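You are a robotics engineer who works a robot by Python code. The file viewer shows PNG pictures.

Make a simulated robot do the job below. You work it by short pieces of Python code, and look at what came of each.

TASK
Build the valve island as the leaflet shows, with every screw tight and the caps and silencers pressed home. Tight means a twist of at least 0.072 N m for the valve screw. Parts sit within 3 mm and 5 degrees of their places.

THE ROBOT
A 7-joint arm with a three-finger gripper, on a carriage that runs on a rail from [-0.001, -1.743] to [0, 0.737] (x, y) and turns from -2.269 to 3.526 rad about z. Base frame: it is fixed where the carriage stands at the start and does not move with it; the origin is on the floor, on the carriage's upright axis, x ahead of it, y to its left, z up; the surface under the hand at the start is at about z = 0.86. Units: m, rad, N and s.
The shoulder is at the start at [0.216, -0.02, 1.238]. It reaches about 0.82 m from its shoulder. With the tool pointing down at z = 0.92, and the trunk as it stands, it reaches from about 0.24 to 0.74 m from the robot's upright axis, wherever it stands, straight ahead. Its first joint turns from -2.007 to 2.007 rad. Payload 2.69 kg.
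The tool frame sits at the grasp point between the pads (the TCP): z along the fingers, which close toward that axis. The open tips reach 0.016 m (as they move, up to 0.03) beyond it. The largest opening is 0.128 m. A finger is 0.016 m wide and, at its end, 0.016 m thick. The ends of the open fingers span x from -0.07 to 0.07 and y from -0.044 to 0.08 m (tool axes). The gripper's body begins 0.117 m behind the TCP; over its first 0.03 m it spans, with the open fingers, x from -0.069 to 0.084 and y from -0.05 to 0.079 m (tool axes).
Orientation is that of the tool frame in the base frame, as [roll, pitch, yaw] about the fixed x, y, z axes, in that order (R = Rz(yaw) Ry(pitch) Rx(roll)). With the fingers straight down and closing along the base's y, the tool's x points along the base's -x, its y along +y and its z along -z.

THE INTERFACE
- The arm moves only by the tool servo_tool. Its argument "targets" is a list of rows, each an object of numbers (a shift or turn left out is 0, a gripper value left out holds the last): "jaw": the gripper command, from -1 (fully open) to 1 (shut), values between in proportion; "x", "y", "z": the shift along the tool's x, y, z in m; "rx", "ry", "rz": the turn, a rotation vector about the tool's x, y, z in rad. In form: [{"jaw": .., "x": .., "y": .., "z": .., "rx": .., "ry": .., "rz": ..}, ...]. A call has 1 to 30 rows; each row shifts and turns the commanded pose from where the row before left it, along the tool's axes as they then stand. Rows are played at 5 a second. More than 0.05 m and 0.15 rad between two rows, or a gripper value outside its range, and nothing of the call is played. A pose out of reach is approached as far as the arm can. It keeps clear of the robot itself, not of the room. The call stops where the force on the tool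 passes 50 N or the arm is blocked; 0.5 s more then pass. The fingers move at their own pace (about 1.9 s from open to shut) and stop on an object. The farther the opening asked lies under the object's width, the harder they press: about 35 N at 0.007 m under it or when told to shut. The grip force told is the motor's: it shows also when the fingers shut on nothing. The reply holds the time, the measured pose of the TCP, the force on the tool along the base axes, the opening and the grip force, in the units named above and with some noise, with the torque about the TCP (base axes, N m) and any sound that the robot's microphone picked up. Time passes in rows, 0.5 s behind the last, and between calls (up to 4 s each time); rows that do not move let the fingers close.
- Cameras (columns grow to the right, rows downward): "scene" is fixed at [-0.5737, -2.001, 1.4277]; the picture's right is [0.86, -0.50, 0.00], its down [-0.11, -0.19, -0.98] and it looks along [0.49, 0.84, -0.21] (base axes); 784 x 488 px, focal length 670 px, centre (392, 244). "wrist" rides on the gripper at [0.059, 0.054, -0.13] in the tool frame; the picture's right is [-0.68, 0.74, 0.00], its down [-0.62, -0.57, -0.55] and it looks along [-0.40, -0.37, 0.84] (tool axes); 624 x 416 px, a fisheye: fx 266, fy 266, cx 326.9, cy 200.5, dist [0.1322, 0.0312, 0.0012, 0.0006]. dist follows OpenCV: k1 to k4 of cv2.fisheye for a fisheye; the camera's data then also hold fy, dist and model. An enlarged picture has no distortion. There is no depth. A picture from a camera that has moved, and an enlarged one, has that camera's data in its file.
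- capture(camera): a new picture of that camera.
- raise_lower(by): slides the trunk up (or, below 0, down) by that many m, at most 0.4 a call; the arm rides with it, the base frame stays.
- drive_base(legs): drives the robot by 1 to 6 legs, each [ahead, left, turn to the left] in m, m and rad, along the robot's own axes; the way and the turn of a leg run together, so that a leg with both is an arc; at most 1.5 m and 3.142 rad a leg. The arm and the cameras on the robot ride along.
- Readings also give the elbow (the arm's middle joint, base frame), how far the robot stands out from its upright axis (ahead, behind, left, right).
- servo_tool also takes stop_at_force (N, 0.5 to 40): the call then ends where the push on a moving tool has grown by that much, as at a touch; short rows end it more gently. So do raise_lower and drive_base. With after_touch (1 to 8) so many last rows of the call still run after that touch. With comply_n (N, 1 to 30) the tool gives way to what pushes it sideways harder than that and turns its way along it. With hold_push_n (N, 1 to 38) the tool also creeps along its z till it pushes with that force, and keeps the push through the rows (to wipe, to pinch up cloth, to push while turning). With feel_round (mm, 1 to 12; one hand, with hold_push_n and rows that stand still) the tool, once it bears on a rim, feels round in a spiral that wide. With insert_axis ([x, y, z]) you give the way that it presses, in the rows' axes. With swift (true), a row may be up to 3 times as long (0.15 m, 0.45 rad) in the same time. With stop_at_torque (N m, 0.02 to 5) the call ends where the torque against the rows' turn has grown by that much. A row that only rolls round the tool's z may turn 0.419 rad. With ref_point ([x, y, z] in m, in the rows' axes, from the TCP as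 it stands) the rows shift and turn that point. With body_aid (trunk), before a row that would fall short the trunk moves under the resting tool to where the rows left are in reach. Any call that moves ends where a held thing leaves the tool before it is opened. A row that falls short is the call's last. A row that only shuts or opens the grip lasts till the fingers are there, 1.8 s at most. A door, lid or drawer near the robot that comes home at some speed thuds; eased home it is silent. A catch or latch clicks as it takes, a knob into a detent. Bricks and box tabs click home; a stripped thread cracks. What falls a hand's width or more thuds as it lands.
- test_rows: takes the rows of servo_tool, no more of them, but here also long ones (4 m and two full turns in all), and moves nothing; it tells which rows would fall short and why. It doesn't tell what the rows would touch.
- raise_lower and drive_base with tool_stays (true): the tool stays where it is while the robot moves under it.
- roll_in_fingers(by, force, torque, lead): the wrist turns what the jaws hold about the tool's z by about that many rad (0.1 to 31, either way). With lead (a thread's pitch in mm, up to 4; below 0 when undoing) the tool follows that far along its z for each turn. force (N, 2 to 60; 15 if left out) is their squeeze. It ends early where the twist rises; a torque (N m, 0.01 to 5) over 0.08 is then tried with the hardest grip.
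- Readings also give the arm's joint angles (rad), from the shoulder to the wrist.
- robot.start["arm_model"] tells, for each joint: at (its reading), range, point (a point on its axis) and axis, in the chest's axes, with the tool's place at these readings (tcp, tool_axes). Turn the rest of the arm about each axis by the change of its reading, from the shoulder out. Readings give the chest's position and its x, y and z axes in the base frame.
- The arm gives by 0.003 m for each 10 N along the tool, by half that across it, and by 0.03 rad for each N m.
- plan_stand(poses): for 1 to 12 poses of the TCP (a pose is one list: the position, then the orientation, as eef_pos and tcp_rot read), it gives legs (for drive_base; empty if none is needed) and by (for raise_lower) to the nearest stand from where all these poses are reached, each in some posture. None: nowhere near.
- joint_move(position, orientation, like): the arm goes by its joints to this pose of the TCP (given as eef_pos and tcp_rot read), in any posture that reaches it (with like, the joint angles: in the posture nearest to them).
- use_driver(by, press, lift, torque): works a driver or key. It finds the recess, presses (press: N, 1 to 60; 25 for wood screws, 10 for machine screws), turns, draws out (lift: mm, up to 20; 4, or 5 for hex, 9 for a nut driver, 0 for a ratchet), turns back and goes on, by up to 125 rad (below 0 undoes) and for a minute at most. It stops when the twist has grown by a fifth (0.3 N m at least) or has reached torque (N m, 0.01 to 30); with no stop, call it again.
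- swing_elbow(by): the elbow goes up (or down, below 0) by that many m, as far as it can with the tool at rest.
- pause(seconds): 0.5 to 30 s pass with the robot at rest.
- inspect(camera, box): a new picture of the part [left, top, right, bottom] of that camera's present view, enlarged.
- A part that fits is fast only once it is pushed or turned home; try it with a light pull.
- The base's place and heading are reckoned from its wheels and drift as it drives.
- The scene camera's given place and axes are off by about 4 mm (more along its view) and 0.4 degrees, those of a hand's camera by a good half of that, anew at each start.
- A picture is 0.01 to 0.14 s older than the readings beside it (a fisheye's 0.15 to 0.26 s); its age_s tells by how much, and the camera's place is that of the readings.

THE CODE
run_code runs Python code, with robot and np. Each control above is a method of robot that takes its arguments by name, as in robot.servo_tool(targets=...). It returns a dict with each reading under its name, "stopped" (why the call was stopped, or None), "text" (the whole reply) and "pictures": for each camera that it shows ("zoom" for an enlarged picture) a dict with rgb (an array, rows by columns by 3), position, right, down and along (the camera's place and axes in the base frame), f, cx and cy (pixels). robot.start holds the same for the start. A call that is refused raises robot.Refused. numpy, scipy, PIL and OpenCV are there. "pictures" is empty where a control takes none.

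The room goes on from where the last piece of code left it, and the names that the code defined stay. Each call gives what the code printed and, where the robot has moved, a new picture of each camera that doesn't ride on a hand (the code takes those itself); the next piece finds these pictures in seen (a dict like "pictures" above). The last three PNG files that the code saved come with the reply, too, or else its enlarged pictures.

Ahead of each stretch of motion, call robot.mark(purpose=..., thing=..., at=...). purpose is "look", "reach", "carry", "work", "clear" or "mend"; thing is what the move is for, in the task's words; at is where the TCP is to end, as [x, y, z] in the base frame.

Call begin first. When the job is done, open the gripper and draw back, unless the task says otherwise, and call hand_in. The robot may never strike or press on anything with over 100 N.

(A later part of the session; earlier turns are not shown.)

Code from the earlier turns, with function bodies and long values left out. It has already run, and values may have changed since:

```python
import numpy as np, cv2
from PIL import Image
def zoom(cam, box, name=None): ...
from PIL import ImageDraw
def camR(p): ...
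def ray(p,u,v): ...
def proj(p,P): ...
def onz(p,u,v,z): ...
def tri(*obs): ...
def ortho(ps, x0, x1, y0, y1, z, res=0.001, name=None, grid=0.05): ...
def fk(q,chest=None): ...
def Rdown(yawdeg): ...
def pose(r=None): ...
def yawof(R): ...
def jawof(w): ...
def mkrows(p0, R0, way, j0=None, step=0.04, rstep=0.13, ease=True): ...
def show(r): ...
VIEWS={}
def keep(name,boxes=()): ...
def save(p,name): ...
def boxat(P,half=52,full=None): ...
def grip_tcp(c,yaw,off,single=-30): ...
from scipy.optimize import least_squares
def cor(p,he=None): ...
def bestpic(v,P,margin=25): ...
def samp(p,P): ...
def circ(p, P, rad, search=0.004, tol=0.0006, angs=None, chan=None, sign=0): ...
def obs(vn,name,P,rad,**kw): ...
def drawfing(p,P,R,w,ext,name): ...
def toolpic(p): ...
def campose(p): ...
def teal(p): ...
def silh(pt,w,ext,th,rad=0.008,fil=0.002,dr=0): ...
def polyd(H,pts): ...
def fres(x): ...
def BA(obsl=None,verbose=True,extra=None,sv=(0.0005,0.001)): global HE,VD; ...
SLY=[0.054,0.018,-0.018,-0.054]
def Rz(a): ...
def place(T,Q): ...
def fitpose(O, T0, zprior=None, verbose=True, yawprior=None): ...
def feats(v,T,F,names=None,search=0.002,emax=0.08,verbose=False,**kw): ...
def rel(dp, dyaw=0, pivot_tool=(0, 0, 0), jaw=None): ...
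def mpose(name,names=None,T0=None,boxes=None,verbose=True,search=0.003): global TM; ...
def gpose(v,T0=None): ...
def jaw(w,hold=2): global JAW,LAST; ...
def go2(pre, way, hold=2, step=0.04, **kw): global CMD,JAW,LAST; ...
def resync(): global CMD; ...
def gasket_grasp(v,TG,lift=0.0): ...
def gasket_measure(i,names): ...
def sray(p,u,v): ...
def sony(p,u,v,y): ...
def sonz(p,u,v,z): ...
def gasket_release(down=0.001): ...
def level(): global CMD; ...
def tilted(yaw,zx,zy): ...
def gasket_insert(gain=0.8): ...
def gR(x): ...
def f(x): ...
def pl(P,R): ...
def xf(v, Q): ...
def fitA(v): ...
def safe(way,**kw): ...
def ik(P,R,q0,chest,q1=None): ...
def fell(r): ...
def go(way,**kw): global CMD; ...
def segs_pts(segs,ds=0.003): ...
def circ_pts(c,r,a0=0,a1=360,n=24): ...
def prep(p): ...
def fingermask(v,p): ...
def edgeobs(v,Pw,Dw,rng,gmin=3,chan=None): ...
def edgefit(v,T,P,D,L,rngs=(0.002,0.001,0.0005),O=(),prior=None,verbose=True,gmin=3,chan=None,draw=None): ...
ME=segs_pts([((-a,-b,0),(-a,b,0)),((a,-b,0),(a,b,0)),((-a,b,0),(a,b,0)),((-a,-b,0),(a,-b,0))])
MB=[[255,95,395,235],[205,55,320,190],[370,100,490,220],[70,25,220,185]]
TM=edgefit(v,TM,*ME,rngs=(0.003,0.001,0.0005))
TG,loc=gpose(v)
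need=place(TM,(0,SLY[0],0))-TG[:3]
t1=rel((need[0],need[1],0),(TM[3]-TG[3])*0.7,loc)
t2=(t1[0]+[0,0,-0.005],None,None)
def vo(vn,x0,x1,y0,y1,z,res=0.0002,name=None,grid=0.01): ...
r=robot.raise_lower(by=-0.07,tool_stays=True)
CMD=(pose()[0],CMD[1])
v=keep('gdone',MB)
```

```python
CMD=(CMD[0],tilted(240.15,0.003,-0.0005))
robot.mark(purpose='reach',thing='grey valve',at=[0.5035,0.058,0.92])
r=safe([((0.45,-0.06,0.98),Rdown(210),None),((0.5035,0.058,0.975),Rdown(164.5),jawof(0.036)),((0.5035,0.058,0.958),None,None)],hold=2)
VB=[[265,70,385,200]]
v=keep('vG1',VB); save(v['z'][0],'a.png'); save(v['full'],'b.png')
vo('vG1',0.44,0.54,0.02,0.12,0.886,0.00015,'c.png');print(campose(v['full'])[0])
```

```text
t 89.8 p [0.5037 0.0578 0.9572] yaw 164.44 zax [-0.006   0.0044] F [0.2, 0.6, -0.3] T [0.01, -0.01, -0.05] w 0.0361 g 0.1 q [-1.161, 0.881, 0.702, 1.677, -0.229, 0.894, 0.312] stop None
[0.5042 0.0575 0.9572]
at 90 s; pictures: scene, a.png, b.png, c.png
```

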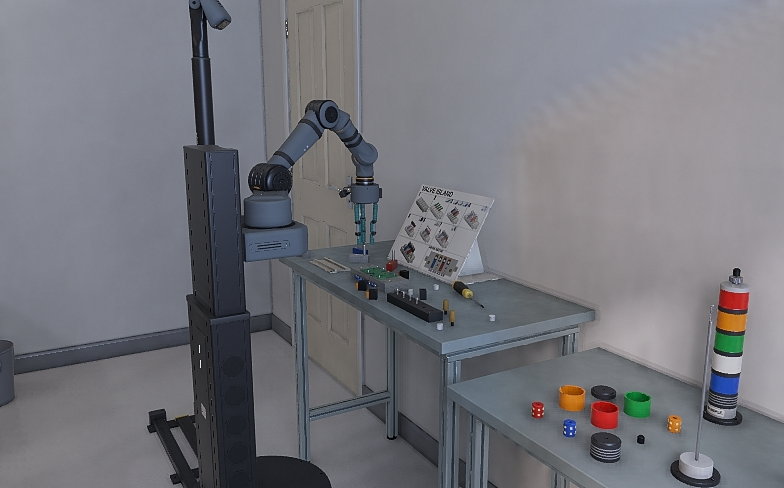

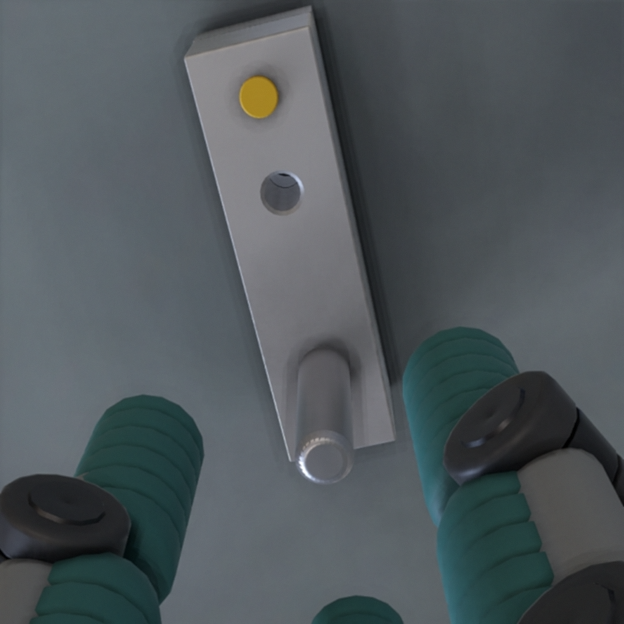

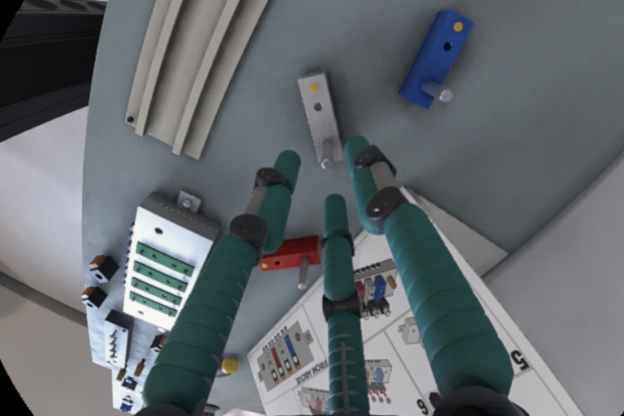

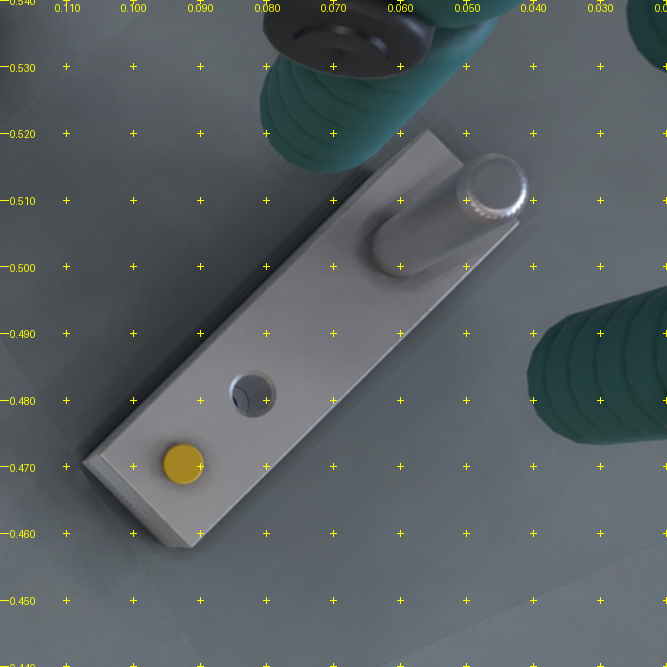

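```python
a,b=0.0347,0.0097
VE=segs_pts([((-a,-b,0),(-a,b,0)),((-a,b,0),(a,b,0)),((-a,-b,0),(a,-b,0)),((a,-b,0),(a,b,0))],0.0012)
T=edgefit(v,[0.4895,0.0735,0.886,np.radians(-45.3)],*VE,rngs=(0.001,0.0005,0.0004),draw=(0,'a.png'))
c=cor(v['z'][0])
for Q,rad,ch in [((-0.027,0,0.0013),0.003,(-0.5,-0.5,1)),((-0.012,0,0),0.0034,None),((0.02,0,0.038),0.0035,None)]:
    C,rr,e=circ(c,place(T,Q),rad,search=0.002,chan=ch); print((C-T[:3])@Rz(T[3]),rr,e)
print('stem base',(onz(c,322,348,T[2])-T[:3])@Rz(T[3]), 'top', [(onz(c,324,458,T[2]+h)-T[:3])@Rz(T[3]) for h in (0.034,0.036,0.038)])
for vn,T0 in [('gB2',[0.4895,0.0722,0.886,np.radians(-45.5)]),('gB2',[0.5369,0.1581,0.886,np.radians(-79.2)]),('gA0',[0.3405,0.2555,0.886,np.radians(-62.5)])]:
    edgefit(VIEWS[vn],T0,*VE,rngs=(0.0012,0.0006,0.0004))
vR=keep('vR0',[[240,220,340,310]]); vo('vR0',0.49,0.60,-0.13,-0.03,0.886,0.0002,'b.png')
```

```text
efit [0.4892 0.0739 0.8886] yaw -45.30 {0: (16, -0.01), 1: (57, -0.0), 2: (57, 0.0), 3: (1, 0.58)} inl 0.99
[-0.0271  0.0001  0.0013] 0.0029411753506350326 0.0014467201901581603
[-0.0123 -0.0001  0.    ] 0.003224862431463043 0.05694405726078375
[0.0177 0.0005 0.038 ] 0.003700791379301763 0.12759962670951192
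stem base [0.0143 0.0008 0.    ] top [array([0.019 , 0.0001, 0.034 ]), array([0.0181, 0.0003, 0.036 ]), array([0.0172, 0.0005, 0.038 ])]
  efit [0.4882 0.0749 0.8897] yaw -45.39 {0: (16, -0.01), 1: (57, -0.0), 2: (57, -0.0), 3: (8, 0.39)} inl 0.89
  efit [0.5339 0.16   0.8902] yaw -79.21 {0: (3, -0.1), 1: (48, -0.0), 2: (57, -0.01), 3: (16, 0.01)} inl 0.98
  efit [0.3371 0.2483 0.895 ] yaw -62.23 {0: (6, -0.04), 1: (48, 0.02), 2: (57, -0.02), 3: (16, 0.02)} inl 0.99
at 90 s; pictures: a.png, b.png
```

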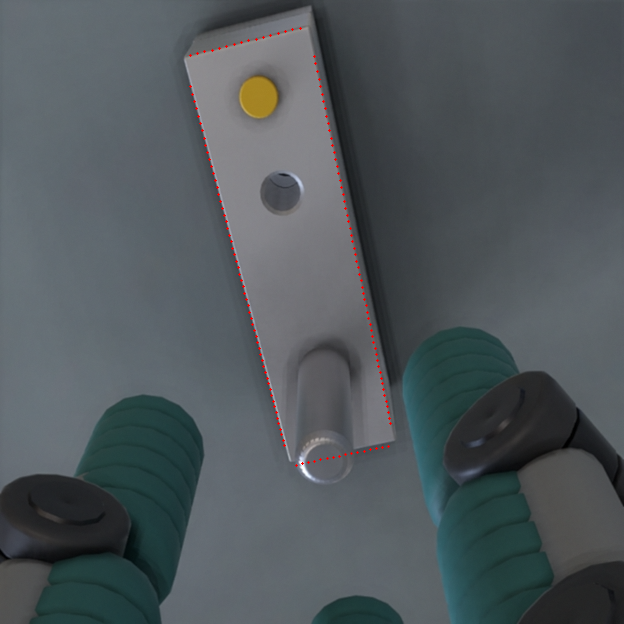

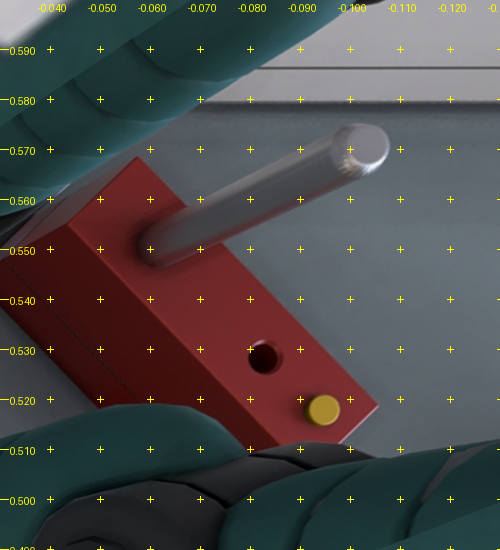

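```python
VF={'btn':((-0.027,0,0.0013),0.003),'hole':((-0.012,0,0),0.0033)}
def vmodel(a,b): return segs_pts([((-a,-b,0),(-a,b,0)),((-a,b,0),(0.015,b,0)),((-a,-b,0),(0.015,-b,0))],0.0012)
for b in (0.0097,0.0096,0.0095):
    O=feats(v,T,VF,['btn'],chan=(-0.5,-0.5,1))
    T1=edgefit(v,[0.4892,0.0735,0.886,np.radians(-45.3)],*vmodel(0.0346,b),rngs=(0.001,0.0005,0.0004),O=O,prior=[1,1,0.00003,1])
VE=vmodel(0.0346,0.0096)
def valve_need(v,T):
    Pc,Rc=campose(v['full']); stem=place(T,(0.02,0,0)); need=stem+[0,0,0.0335]-Pc; dy=(np.degrees(T[3])+210-yawof(Rc)+180)%360-180
    print('need',need,dy); return need,dy
need,dy=valve_need(v,T1)
t=rel(need,np.radians(dy),(0,0,0.015),jawof(0.02)); t=(t[0],Rdown(yawof(t[1])),t[2])
robot.mark(purpose='reach',thing='grey valve',at=list(t[0]))
CMD=(CMD[0],tilted(yawof(CMD[1]),-0.003,0.002))
r=go([t],step=0.015,hold=1)
zoom('wrist',[255,70,395,220],'a.png'); zoom('scene',[345,225,385,270],'b.png');
```

```text
efit [0.4892 0.074  0.8887] yaw -45.30 {0: (16, 0.0), 1: (41, -0.0), 2: (41, -0.0)} inl 1.00
  efit [0.4891 0.0735 0.886 ] yaw -45.92 {0: (16, 0.02), 1: (41, 0.24), 2: (41, -0.21)} inl 0.47
  efit [0.489  0.0734 0.886 ] yaw -45.33 {0: (15, 0.02), 1: (11, 0.54), 2: (41, -0.01)} inl 0.84
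need [-0.0012  0.0016 -0.0377] 0.11189267178428963
t 91.8 p [0.503  0.0588 0.9205] yaw 164.44 zax [ 0.0015 -0.0021] F [-0.6, 0.2, -0.1] T [0.0, 0.02, 0.0] w 0.0196 g 0.1 q [-1.18, 0.895, 0.791, 1.689, -0.202, 0.771, 0.358] stop None
at 92 s; pictures: scene, a.png, b.png
```

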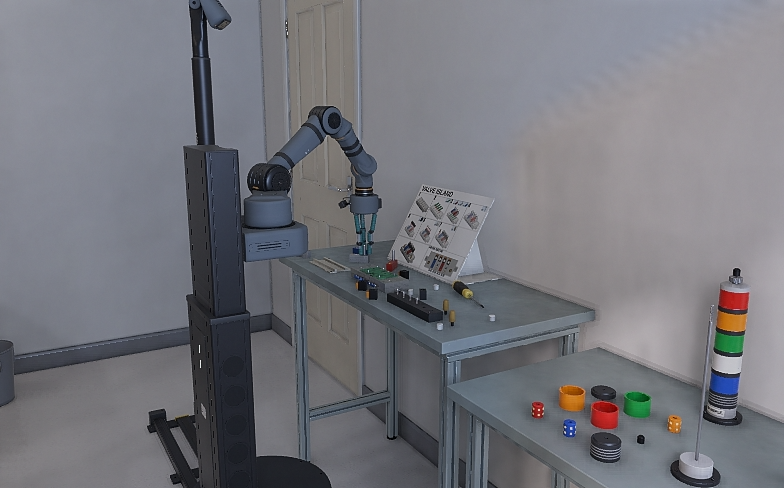

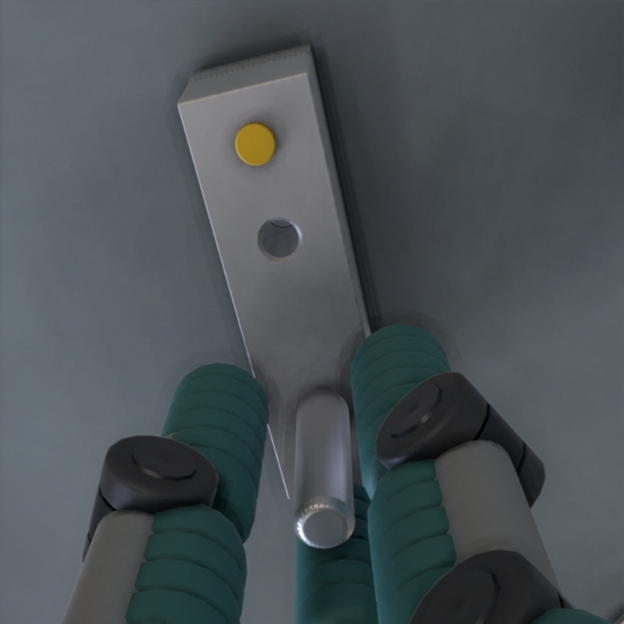

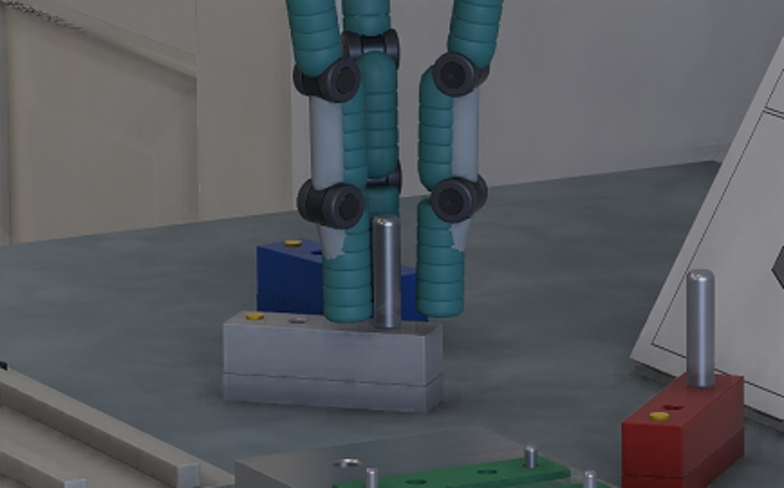

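```python
r=jaw(0.001,hold=3)
VE=vmodel(0.0347,0.00983)
VB=[[262,80,382,210]]
def vpose(v,z=0.034,draw=None,free=False):
    Pc,Rc=campose(v['full']); ang=np.radians(yawof(Rc)-210)
    T=np.r_[Pc+Rc@np.array([0,0,z])-Rz(ang)@np.array([0.02,0,0]),ang]
    O=feats(v,T,VF,['btn'],chan=(-0.3,-0.7,1),search=0.004)
    if O:
        C=onz(O[0][1],*O[0][2],T[2]+0.0013); d=Pc+Rc@np.array([0,0,z])-C; ang=np.arctan2(d[1],d[0]); T=np.r_[C[:2]+0.027*np.array([np.cos(ang),np.sin(ang)]),T[2],ang]
    T=edgefit(v,T,*VE,rngs=(0.0008,0.0005,0.0004),O=O,prior=[1,1,0.002 if free else 0.00003,1],draw=draw)
    print('  stem in tool',Rc.T@(place(T,(0.02,0,0))-Pc),'rel yaw %.2f'%((np.degrees(T[3])+210-yawof(Rc)+180)%360-180)); return T,Rc.T@(T[:3]-Pc)
v=keep('vG1h',VB)
for z in (0.033,0.034,0.035): vpose(v,z)
T,loc=vpose(v,0.034,draw=(0,'a.png'),free=True); print(campose(v['full'])[0])
```

```text
t 93.4 p [0.503  0.0588 0.9204] yaw 164.44 zax [ 0.001 -0.004] F [0.0, -0.7, -0.3] T [-0.03, 0.01, -0.02] w 0.0089 g 34.7 q [-1.18, 0.895, 0.791, 1.689, -0.204, 0.771, 0.36] stop None
  efit [0.4894 0.0731 0.8866] yaw -45.63 {0: (16, -0.01), 1: (37, -0.01), 2: (37, 0.01)} inl 0.99
  stem in tool [-0.0005 -0.0004  0.0342] rel yaw -0.10
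  efit [0.4894 0.0732 0.8868] yaw -45.64 {0: (16, -0.01), 1: (37, -0.02), 2: (37, 0.01)} inl 0.99
  stem in tool [-0.0005 -0.0003  0.034 ] rel yaw -0.11
  efit [0.4894 0.0731 0.8865] yaw -45.66 {0: (16, -0.01), 1: (37, 0.0), 2: (38, -0.0)} inl 0.99
  stem in tool [-0.0005 -0.0004  0.0343] rel yaw -0.13
  efit [0.4894 0.0731 0.8866] yaw -45.64 {0: (16, -0.01), 1: (37, -0.01), 2: (38, 0.0)} inl 0.99
  stem in tool [-0.0005 -0.0004  0.0342] rel yaw -0.11
[0.503  0.0595 0.9208]
at 93 s; pictures: scene, a.png
```

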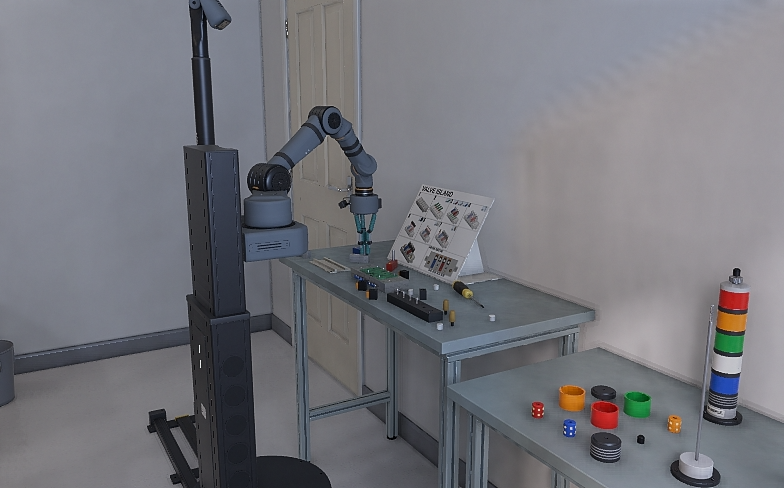

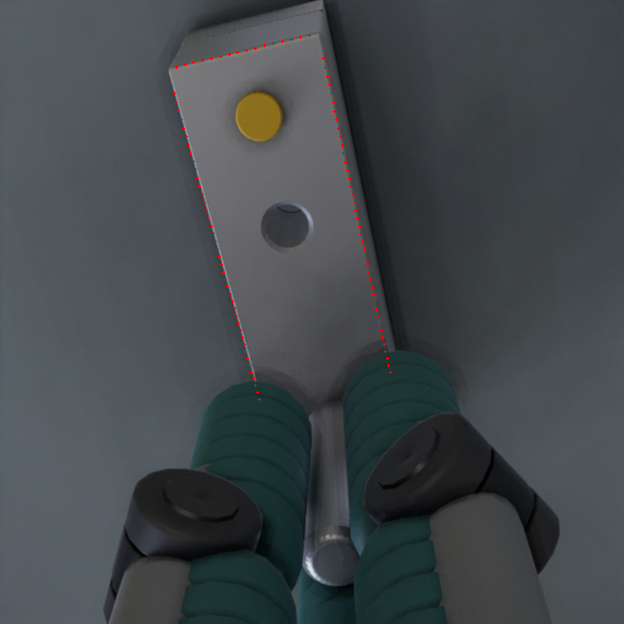

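```python
VMB=[[262,80,382,210],[170,30,300,190],[360,20,490,170],[80,60,220,230],[440,0,600,150]]
TM0=np.array([0.4143,-0.2045,0.890,0])
def manif(v,T0=None,rngs=(0.004,0.0015,0.0005),**kw):
    global TM
    Pc,Rc=campose(v['full']); T0=np.r_[TM0[:3]+(Pc-pose(v['r'])[0]),0] if T0 is None else T0
    T=edgefit(v,T0,*ME,rngs=rngs,**kw); T[2]+=0.0002; TM=T; return T
def valve_measure(i):
    v=keep('pv%d'%i,VMB); manif(v); T,loc=vpose(v,free=True); need=place(TM,(0,SLY[i],0.028))-T[:3]; print('need',need,'dyaw',np.degrees(TM[3]-T[3]))
    save(v['z'][0],'a.png'); return v,T,loc,need
tg=np.array([0.4338,-0.2585]); p0=CMD[0]
robot.mark(purpose='carry',thing='grey valve',at=[*tg,0.952])
r=safe([(p0+[0,0,0.045],None,None),((0.48,0.0,0.985),Rdown(178),None),((tg[0],tg[1]+0.03,0.985),Rdown(210),None),((*tg,0.977),None,None),((*tg,0.9625),None,None)],hold=2)
v,TG,loc,need=valve_measure(3); save(v['full'],'b.png'); zoom('scene',[360,245,415,292],'c.png'); print(CMD[0])
```

```text
t 96.3 p [ 0.4336 -0.2588  0.9622] yaw 209.83 zax [-0.0013 -0.0037] F [0.2, -1.1, -0.8] T [0.05, 0.02, -0.01] w 0.0089 g 34.7 q [-0.682, 1.248, 0.442, 2.19, -0.159, 0.588, -1.229] stop None
  efit [ 0.4133 -0.2039  0.8902] yaw -0.03 {0: (66, -0.06), 1: (55, 0.09), 2: (28, 0.07), 3: (28, -0.1)} inl 0.94
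  efit [ 0.4137 -0.2603  0.9283] yaw 0.78 {0: (16, -0.01), 1: (37, -0.0), 2: (37, -0.0)} inl 0.89
  stem in tool [-0.0007 -0.0005  0.0345] rel yaw 0.93
need [-0.0004  0.0025 -0.0099] dyaw -0.8106800919006298
[ 0.4338 -0.2585  0.9625]
at 96 s; pictures: scene, a.png, b.png, c.png
```

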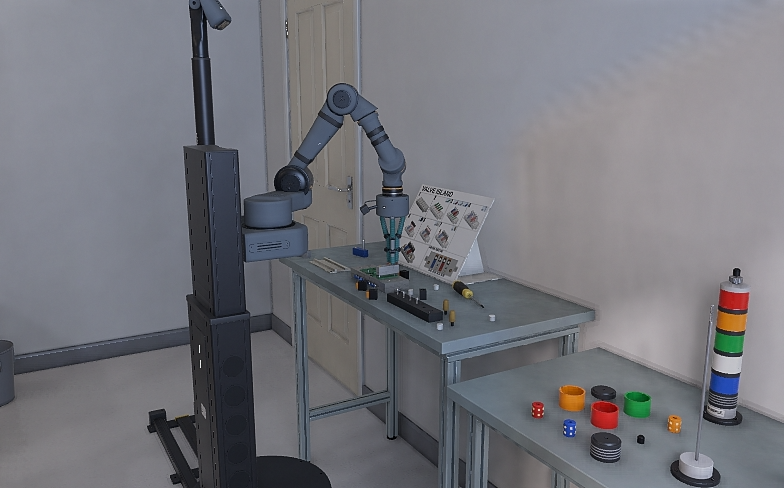

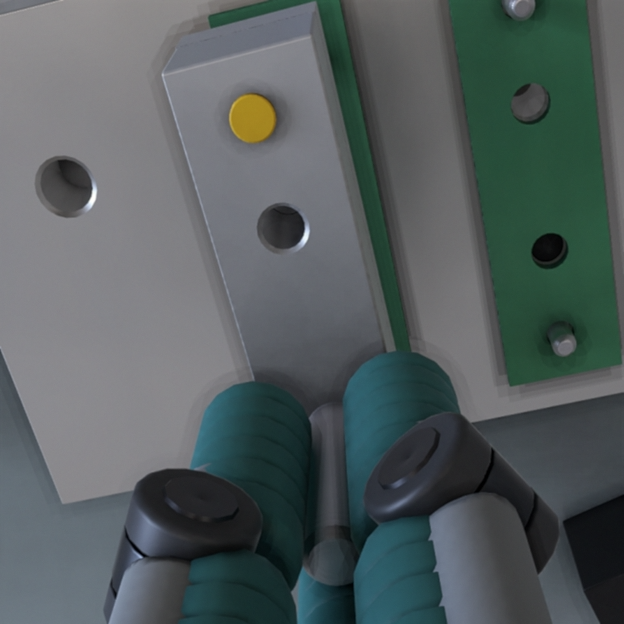

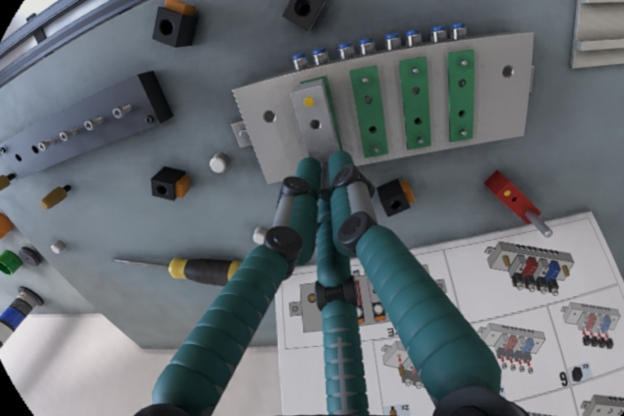

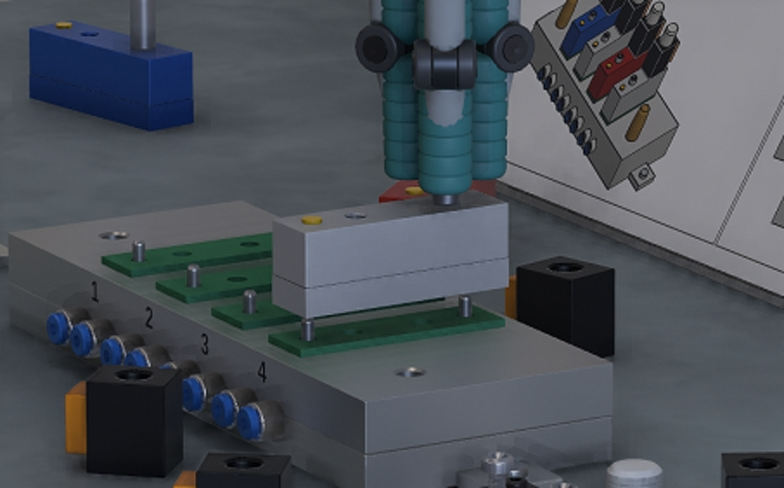

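```python
r=go([rel((need[0]*0.85,need[1]*0.85,-0.0012),(TM[3]-TG[3])*0.9,loc)],step=0.0012,ease=False,hold=2)
v,TG,loc,need=valve_measure(3)
```

```text
t 97.2 p [ 0.4344 -0.2565  0.9617] yaw 209.25 zax [ 0.0004 -0.0028] F [-0.1, 0.2, -1.5] T [0.02, -0.04, 0.0] w 0.0089 g 34.0 q [-0.689, 1.25, 0.442, 2.197, -0.155, 0.581, -1.215] stop None
  efit [ 0.4151 -0.2037  0.8908] yaw 0.08 {0: (66, -0.07), 1: (55, 0.1), 2: (28, 0.05), 3: (28, -0.07)} inl 0.92
  efit [ 0.4147 -0.2574  0.9281] yaw 0.52 {0: (16, -0.01), 1: (37, 0.0), 2: (37, -0.0)} inl 0.90
  stem in tool [-0.0007 -0.0005  0.0346] rel yaw 1.16
need [ 0.0004 -0.0003 -0.0091] dyaw -0.4401981825371112
at 97 s; pictures: scene, a.png
```

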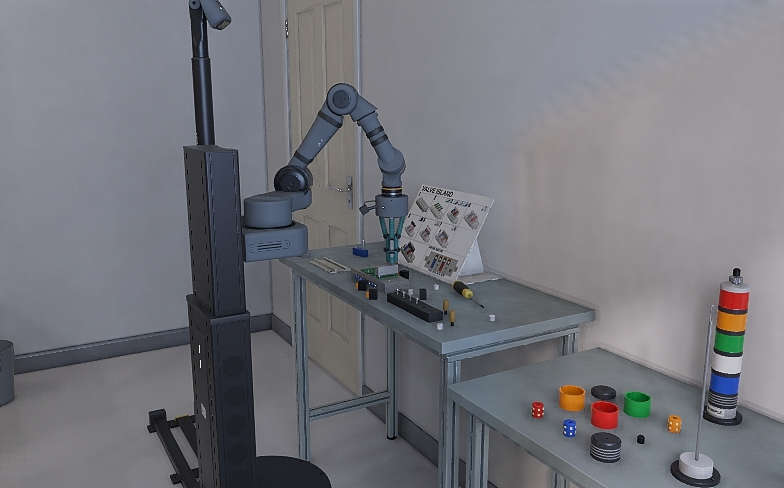

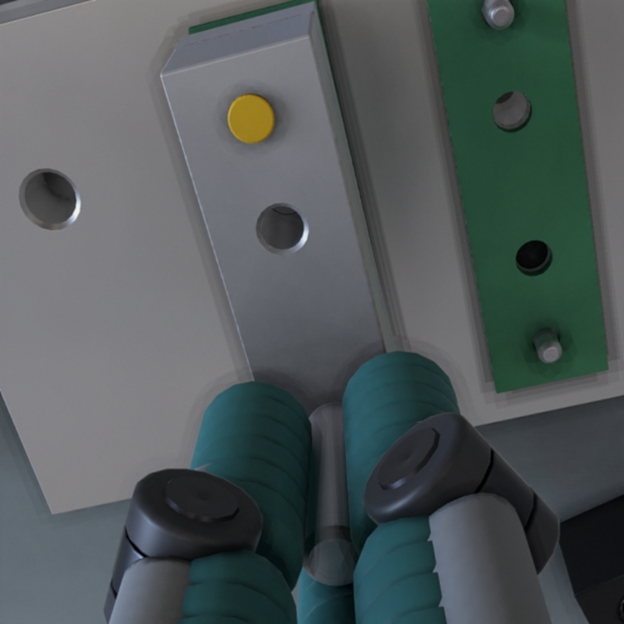

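```python
def valve_insert(gain=0.7,extra=-0.1):
    t1=rel((need[0]*gain,need[1]*gain,-0.0005),(TM[3]-TG[3])+np.radians(extra),loc); t2=(t1[0]+[0,0,need[2]-0.0025],None,None)
    return go([t1,t2],step=0.0011,ease=False,stop_at_force=6)
r=valve_insert()
v,TG,loc,need=valve_measure(3); zoom('scene',[360,245,415,292],'c.png');
```

```text
t 100.3 p [ 0.4344 -0.2577  0.9526] yaw 208.51 zax [-0.0024 -0.002 ] F [0.7, -0.1, 1.3] T [-0.01, -0.02, 0.02] w 0.0089 g 34.5 q [-0.691, 1.255, 0.473, 2.199, -0.147, 0.545, -1.192] stop stopped in row 12: the force on the tool changed by as much as was asked; the commanded pose now lies on the row's line, as far along as the tool got
  efit [ 0.4149 -0.2047  0.8902] yaw 0.00 {0: (66, -0.07), 1: (61, 0.1), 2: (28, 0.07), 3: (28, -0.07)} inl 0.93
  efit [ 0.4147 -0.2591  0.9184] yaw -0.07 {0: (16, -0.01), 1: (37, 0.0), 2: (37, -0.0)} inl 0.97
  stem in tool [-0.0006 -0.0005  0.0345] rel yaw 1.44
need [ 0.0002  0.0004 -0.    ] dyaw 0.07030873983922692
at 100 s; pictures: scene, a.png, c.png
```

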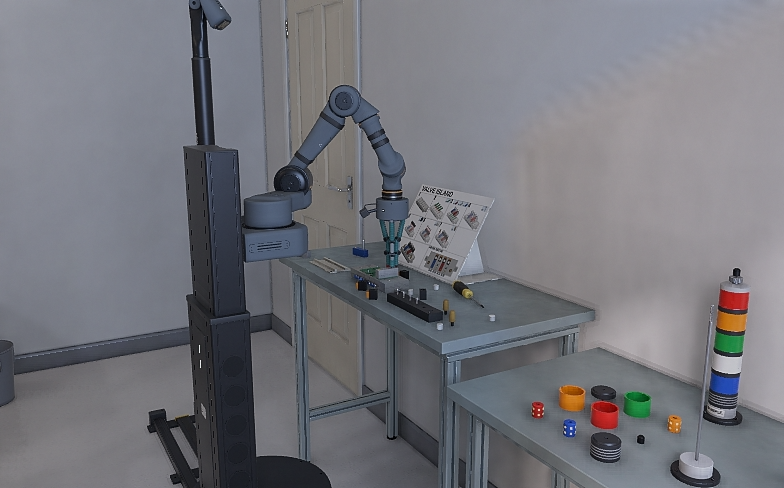

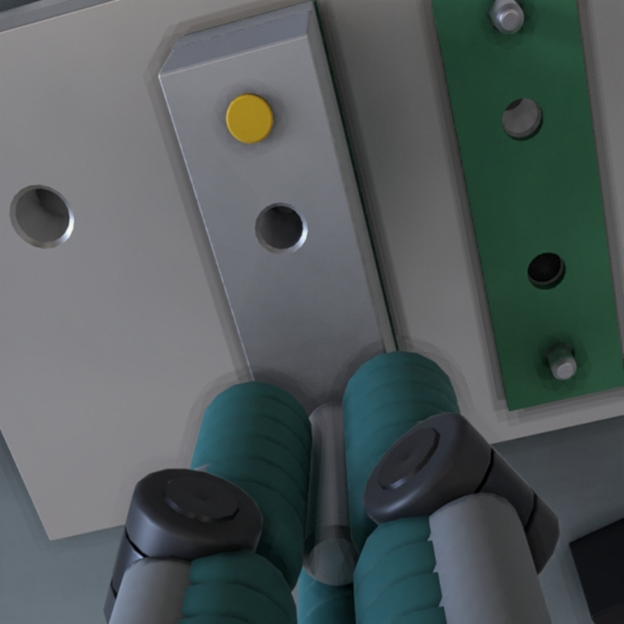

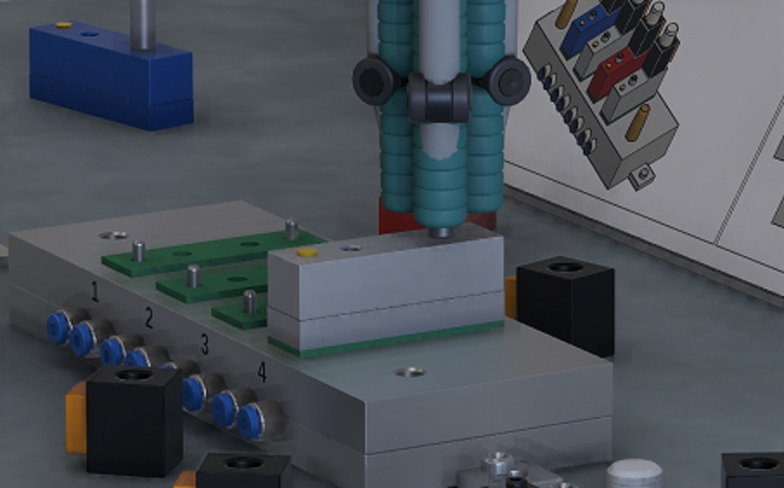

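```python
def valve_release():
    p0=CMD[0].copy(); robot.mark(purpose='clear',thing='valve',at=[p0[0],p0[1],0.995])
    return go([(p0+[0,0,0.043],None,None)],pre=[{'jaw':jawof(0.018)},{},{'z':-0.001}])
def valve_find(name,c,ang):
    v=keep(name,[[265,65,385,195]]); T=np.r_[c,0.886,np.radians(ang)]; T[:3]+=campose(v['full'])[0]-pose()[0]
    O=feats(v,T,VF,['btn'],chan=(-0.3,-0.7,1) if name!='vR' else (0,-1,0),search=0.006,emax=0.1)
    if O: T[:2]+=(onz(O[0][1],*O[0][2],T[2]+0.0013)-place(T,VF['btn'][0]))[:2]
    T=edgefit(v,T,*VE,rngs=(0.0012,0.0006,0.0004),O=O,prior=[1,1,0.0003,1],draw=(0,'a.png')); return v,T
r=valve_release()
robot.mark(purpose='reach',thing='red valve',at=[0.5513,-0.0608,0.92])
r=safe([((0.47,-0.19,0.995),None,jawof(0.026)),((0.5513,-0.0608,0.98),Rdown(254),None),((0.5513,-0.0608,0.958),None,None)],hold=2)
v,T=valve_find('vR',(0.5369,-0.0747),44); need,dy=valve_need(v,T); save(v['full'],'b.png')
```

```text
t 102.0 p [ 0.4322 -0.256   0.9941] yaw 208.51 zax [-0.0019 -0.0028] F [-0.4, -0.8, 0.3] T [-0.03, 0.03, -0.01] w 0.0178 g 0.0 q [-0.661, 1.218, 0.337, 2.182, -0.192, 0.721, -1.237] stop None
t 104.8 p [ 0.5524 -0.0618  0.9582] yaw 253.95 zax [ 0.0035 -0.001 ] F [-1.1, 0.0, -0.1] T [-0.01, -0.01, -0.04] w 0.0262 g 0.1 q [-0.763, 0.688, 0.644, 1.794, -0.216, 0.815, -1.424] stop None
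  efit [ 0.5364 -0.0769  0.8892] yaw 43.70 {0: (16, -0.0), 1: (41, 0.0), 2: (41, 0.0)} inl 1.00
need [-0.0004 -0.0006 -0.0354] -0.2155012085040653
at 105 s; pictures: scene, a.png, b.png
```

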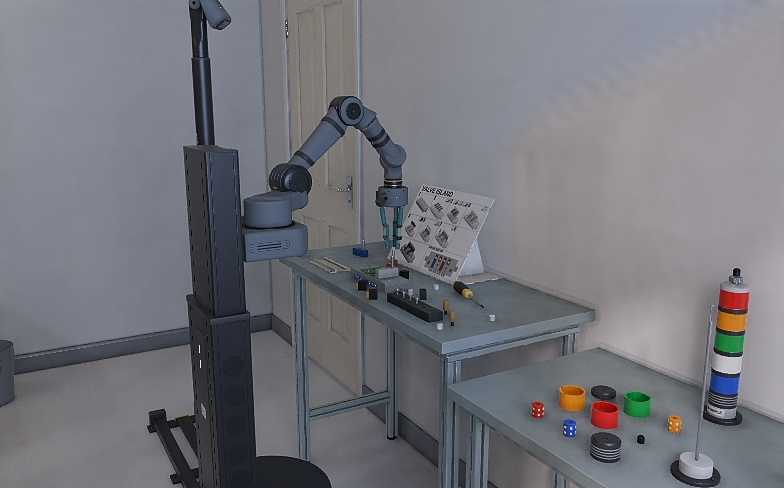

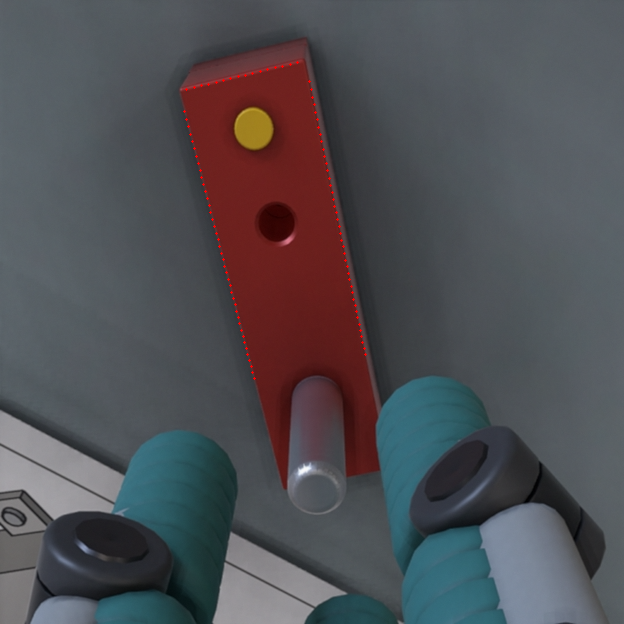

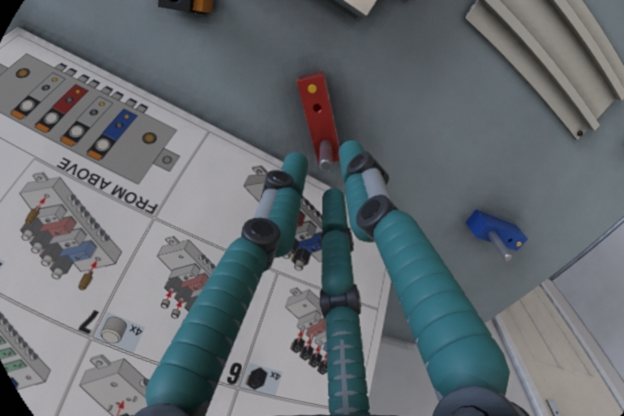

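```python
def edgefit2(v,x0,model,P,D,L,NO,rngs=(0.001,0.0005,0.0004),O=(),prior=None,verbose=True,gmin=3,chan=None,draw=None,dprior=0.0003):
    # model(x)->T ; last entry of x is how far the seen edges lie outside the model's
    x=np.r_[x0,0.0];x00=x.copy()
    for rng in rngs:
        T=model(x); E=edgeobs(v,place(T,P+NO*x[-1]),D@Rz(T[3]).T,rng,gmin,chan)
        idx=np.array([e[0] for e in E]);CP=np.array([e[1]['position'] for e in E]);CR=np.array([np.stack([e[1]['right'],e[1]['down'],e[1]['along']],1) for e in E])
        F=np.array([e[1]['f'] for e in E]);C=np.array([[e[1]['cx'],e[1]['cy']] for e in E]);U=np.array([e[2] for e in E]);N=np.array([e[3] for e in E]);S=np.array([e[4] for e in E])
        def f(x):
            T=model(x);Q=np.einsum('ni,nij->nj',place(T,P[idx]+NO[idx]*x[-1])-CP,CR);uv=Q[:,:2]/Q[:,2:]*F[:,None]+C
            e=((uv-U)*N).sum(1)/S/(rng/5); res=list(np.sign(e)*np.sqrt(np.log1p(e*e)))
            for n,p,uv,Ql in O:
                X=place(T,Ql); res+=list((proj(p,X)-uv)/p['f']*np.linalg.norm(X-p['position'])/0.00003)
            res+=list((x-x00)/np.r_[prior,dprior])
            return np.array(res)
        s=least_squares(f,x,x_scale=0.001);x=s.x
    T=model(x); e=s.fun[:len(idx)]*rng/5*1e3
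    if verbose: print('  efit',T[:3],'yaw %.2f'%np.degrees(T[3]),'grow %.2f'%(x[-1]*1e3),{int(k):(int((L[idx]==k).sum()),round(float(np.median(e[L[idx]==k])),2)) for k in sorted(set(L[idx]))},'inl %.2f'%np.mean(np.abs(e)<0.1))
    if draw:
        p=v['z'][draw[0]];im=Image.fromarray(p['rgb']);d=ImageDraw.Draw(im)
        for u in proj(cor(p),place(T,P+NO*x[-1])): d.ellipse([u[0]-1,u[1]-1,u[0]+1,u[1]+1],fill=(255,255,0))
        im.save(draw[1])
    return T,x
VNO=np.array([[(0,0,0),(0,1,0),(0,-1,0)][k] for k in VE[2]],float)
def btn(v,T,search):
    for ch in [(0,-1,1),(0,-1,0)]:
        pass
    p=bestpic(v,place(T,VF['btn'][0]),margin=18); c=cor(p); im=p['rgb'].astype(float)
    m=((im[...,1]-im[...,2])/(im[...,0]+10)>0.35)&(im[...,1]>0.6*im[...,0])&(im[...,0]>im[...,1])
    n,lab,st,cen=cv2.connectedComponentsWithStats(m.astype(np.uint8)); u=proj(c,place(T,VF['btn'][0]))
    k=min([k for k in range(1,n) if st[k,4]>200],key=lambda k:np.linalg.norm(cen[k]-u))
    C=onz(c,*cen[k],T[2]+0.0013); C,rr,e=circ(c,C,0.003,search=0,tol=0.0004,chan=(0,-1,1))
    return [('btn',c,proj(c,C),VF['btn'][0])],C
STEM=np.array([-0.0006,-0.00045])
def vpose(v,z=0.034,draw=None,free=True):
    Pc,Rc=campose(v['full']); ang=np.radians(yawof(Rc)-210)
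    def model(x): return np.r_[Pc+Rc@np.r_[STEM+x[2:4],x[0]]-Rz(x[1])@np.array([0.02,0,0]),x[1]]
    O,C=btn(v,model(np.array([z,ang,0,0])),0.004); d=Pc+Rc@np.r_[STEM,z]-C; ang=np.arctan2(d[1],d[0])
    zs=np.linspace(0.028,0.04,61); z=zs[np.argmin([abs(np.linalg.norm((onz(O[0][1],*O[0][2],Pc[2]-zz+0.0013)-Pc-Rc@np.r_[STEM,zz])[:2])-0.047) for zz in zs])]
    T,x=edgefit2(v,[z,ang,0,0],model,*VE,VNO,rngs=(0.0008,0.0005,0.0004),O=O,prior=[0.003,1,0.00003,0.00003],draw=draw)
    print('  stem in tool',Rc.T@(place(T,(0.02,0,0))-Pc),'rel yaw %.2f'%((np.degrees(T[3])+210-yawof(Rc)+180)%360-180)); return T,Rc.T@(T[:3]-Pc)
def valve_fit(v,c,ang):
    T=np.r_[c,0.886,np.radians(ang)]; T[:3]+=campose(v['full'])[0]-pose(v['r'])[0]
    O,C=btn(v,T,0.006); T[:2]+=(C-place(T,VF['btn'][0]))[:2]
    return edgefit2(v,T,lambda x:x[:4],*VE,VNO,rngs=(0.0012,0.0006,0.0004),O=O,prior=[1,1,0.0001,1],draw=(0,'a.png'))[0]
vpose(VIEWS['pv3'])
T=valve_fit(v,(0.5369,-0.0747),44); need,dy=valve_need(v,T)
def valve_grasp(need,dy):
    t=rel(need,np.radians(dy),(0,0,0.015),jawof(0.017))
    r=go([t],step=0.015,post=[{'jaw':jawof(0.001)},{},{}]); return r
r=valve_grasp(need,dy)
v=keep('vh',VB); T,loc=vpose(v,draw=(0,'a.png'))
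```

```text
efit [ 0.4147 -0.2591  0.9186] yaw -0.16 grow -0.01 {0: (16, -0.01), 1: (37, -0.02), 2: (37, -0.02)} inl 0.97
  stem in tool [-0.0006 -0.0005  0.0343] rel yaw 1.35
  efit [ 0.5367 -0.077   0.8859] yaw 43.70 grow 0.16 {0: (16, -0.11), 1: (41, -0.01), 2: (41, -0.0)} inl 0.84
need [-0.     -0.0007 -0.0387] -0.21812383585745465
t 107.3 p [ 0.5505 -0.0638  0.9187] yaw 253.54 zax [-0.0021 -0.0015] F [1.2, -0.2, -0.5] T [0.03, 0.01, 0.0] w 0.0085 g 34.6 q [-0.768, 0.7, 0.742, 1.806, -0.18, 0.689, -1.391] stop None
  efit [ 0.5366 -0.0768  0.8863] yaw 43.84 grow 0.15 {0: (16, -0.12), 1: (37, 0.02), 2: (37, 0.04)} inl 0.80
  stem in tool [-0.0007 -0.0004  0.0331] rel yaw 0.36
at 107 s; pictures: scene, a.png
```

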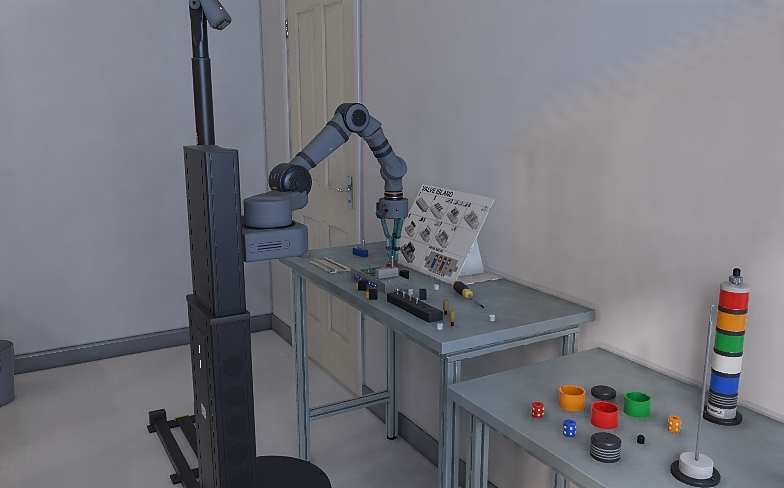

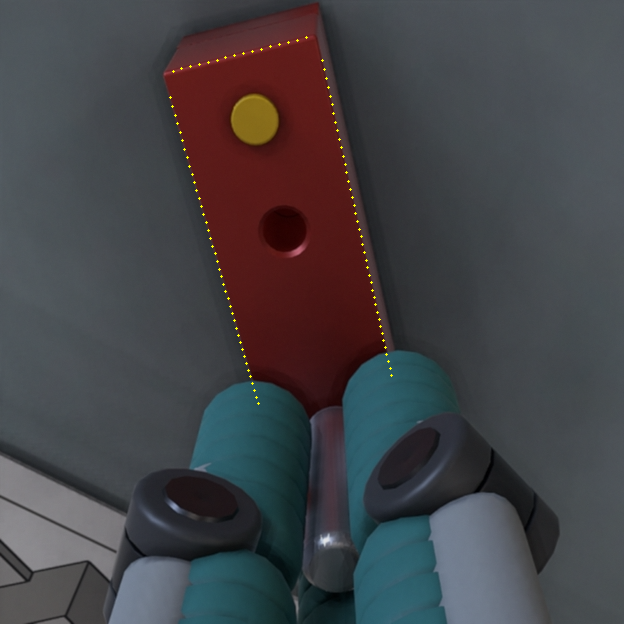

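```python
tg=np.array([0.4343,-0.2213]); p0=CMD[0]; CMD=(pose()[0],CMD[1])
robot.mark(purpose='carry',thing='red valve',at=[*tg,0.951])
r=safe([(p0+[-0.005,0,0.05],None,None),((0.47,-0.14,0.98),Rdown(218),None),((tg[0],tg[1]+0.012,0.978),Rdown(209),None),((*tg,0.972),None,None),((*tg,0.961),None,None)],hold=2)
v,TG,loc,need=valve_measure(2); print(CMD[0])
```

```text
t 110.0 p [ 0.4343 -0.221   0.961 ] yaw 209.03 zax [-0.0001 -0.0019] F [-0.9, -0.5, -1.4] T [-0.01, 0.0, 0.0] w 0.0085 g 35.1 q [-0.731, 1.189, 0.424, 2.248, -0.143, 0.543, -1.096] stop None
  efit [ 0.4137 -0.2045  0.8899] yaw 0.06 {0: (66, -0.03), 1: (46, 0.13), 2: (28, 0.04), 3: (26, -0.05)} inl 0.96
  efit [ 0.4146 -0.2207  0.9274] yaw 0.76 grow 0.11 {0: (16, 0.11), 1: (37, 0.04), 2: (37, 0.04)} inl 0.82
  stem in tool [-0.0007 -0.0004  0.0334] rel yaw 1.75
need [-0.0009 -0.0018 -0.0092] dyaw -0.69717027499898
[ 0.4343 -0.2213  0.961 ]
at 110 s; pictures: scene, a.png
```

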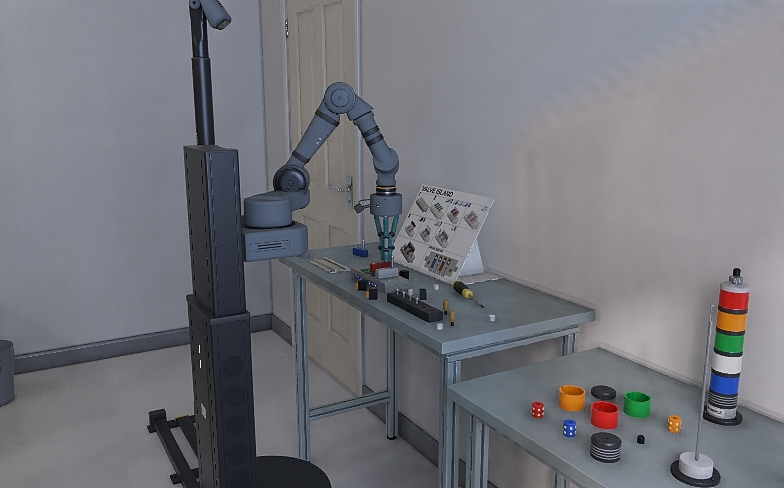

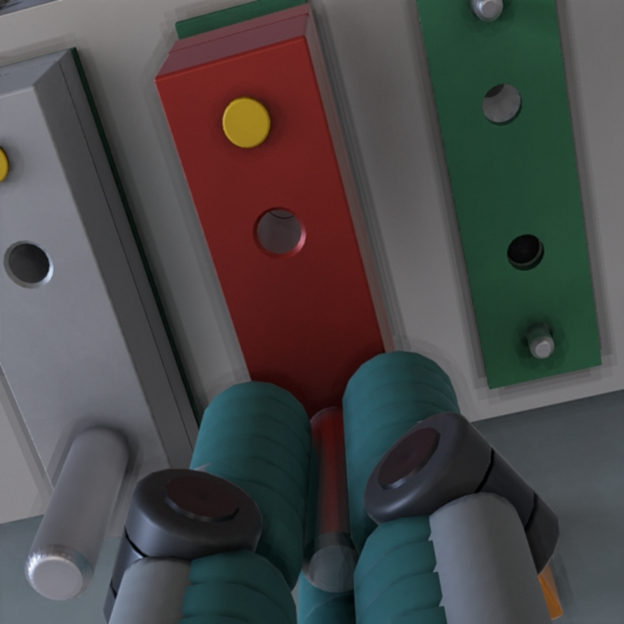

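```python
r=valve_insert(0.8,-0.15)
v,TG,loc,need=valve_measure(2); zoom('scene',[360,245,415,292],'c.png');
```

```text
t 113.3 p [ 0.434  -0.2212  0.9498] yaw 208.17 zax [ 0.0008 -0.0036] F [0.7, 0.1, 0.8] T [0.01, 0.02, -0.01] w 0.0085 g 34.9 q [-0.733, 1.196, 0.456, 2.251, -0.134, 0.503, -1.075] stop stopped in row 13: the force on the tool changed by as much as was asked; the commanded pose now lies on the row's line, as far along as the tool got
  efit [ 0.4147 -0.2029  0.8893] yaw -0.05 {0: (67, -0.03), 1: (48, 0.14), 2: (28, 0.03), 3: (25, -0.04)} inl 0.90
  efit [ 0.415  -0.2209  0.9166] yaw 0.53 grow 0.13 {0: (16, 0.12), 1: (37, 0.05), 2: (37, 0.03)} inl 0.82
  stem in tool [-0.0007 -0.0004  0.0336] rel yaw 2.44
need [-0.0003 -0.      0.0008] dyaw -0.578621971592664
at 113 s; pictures: scene, a.png, c.png
```

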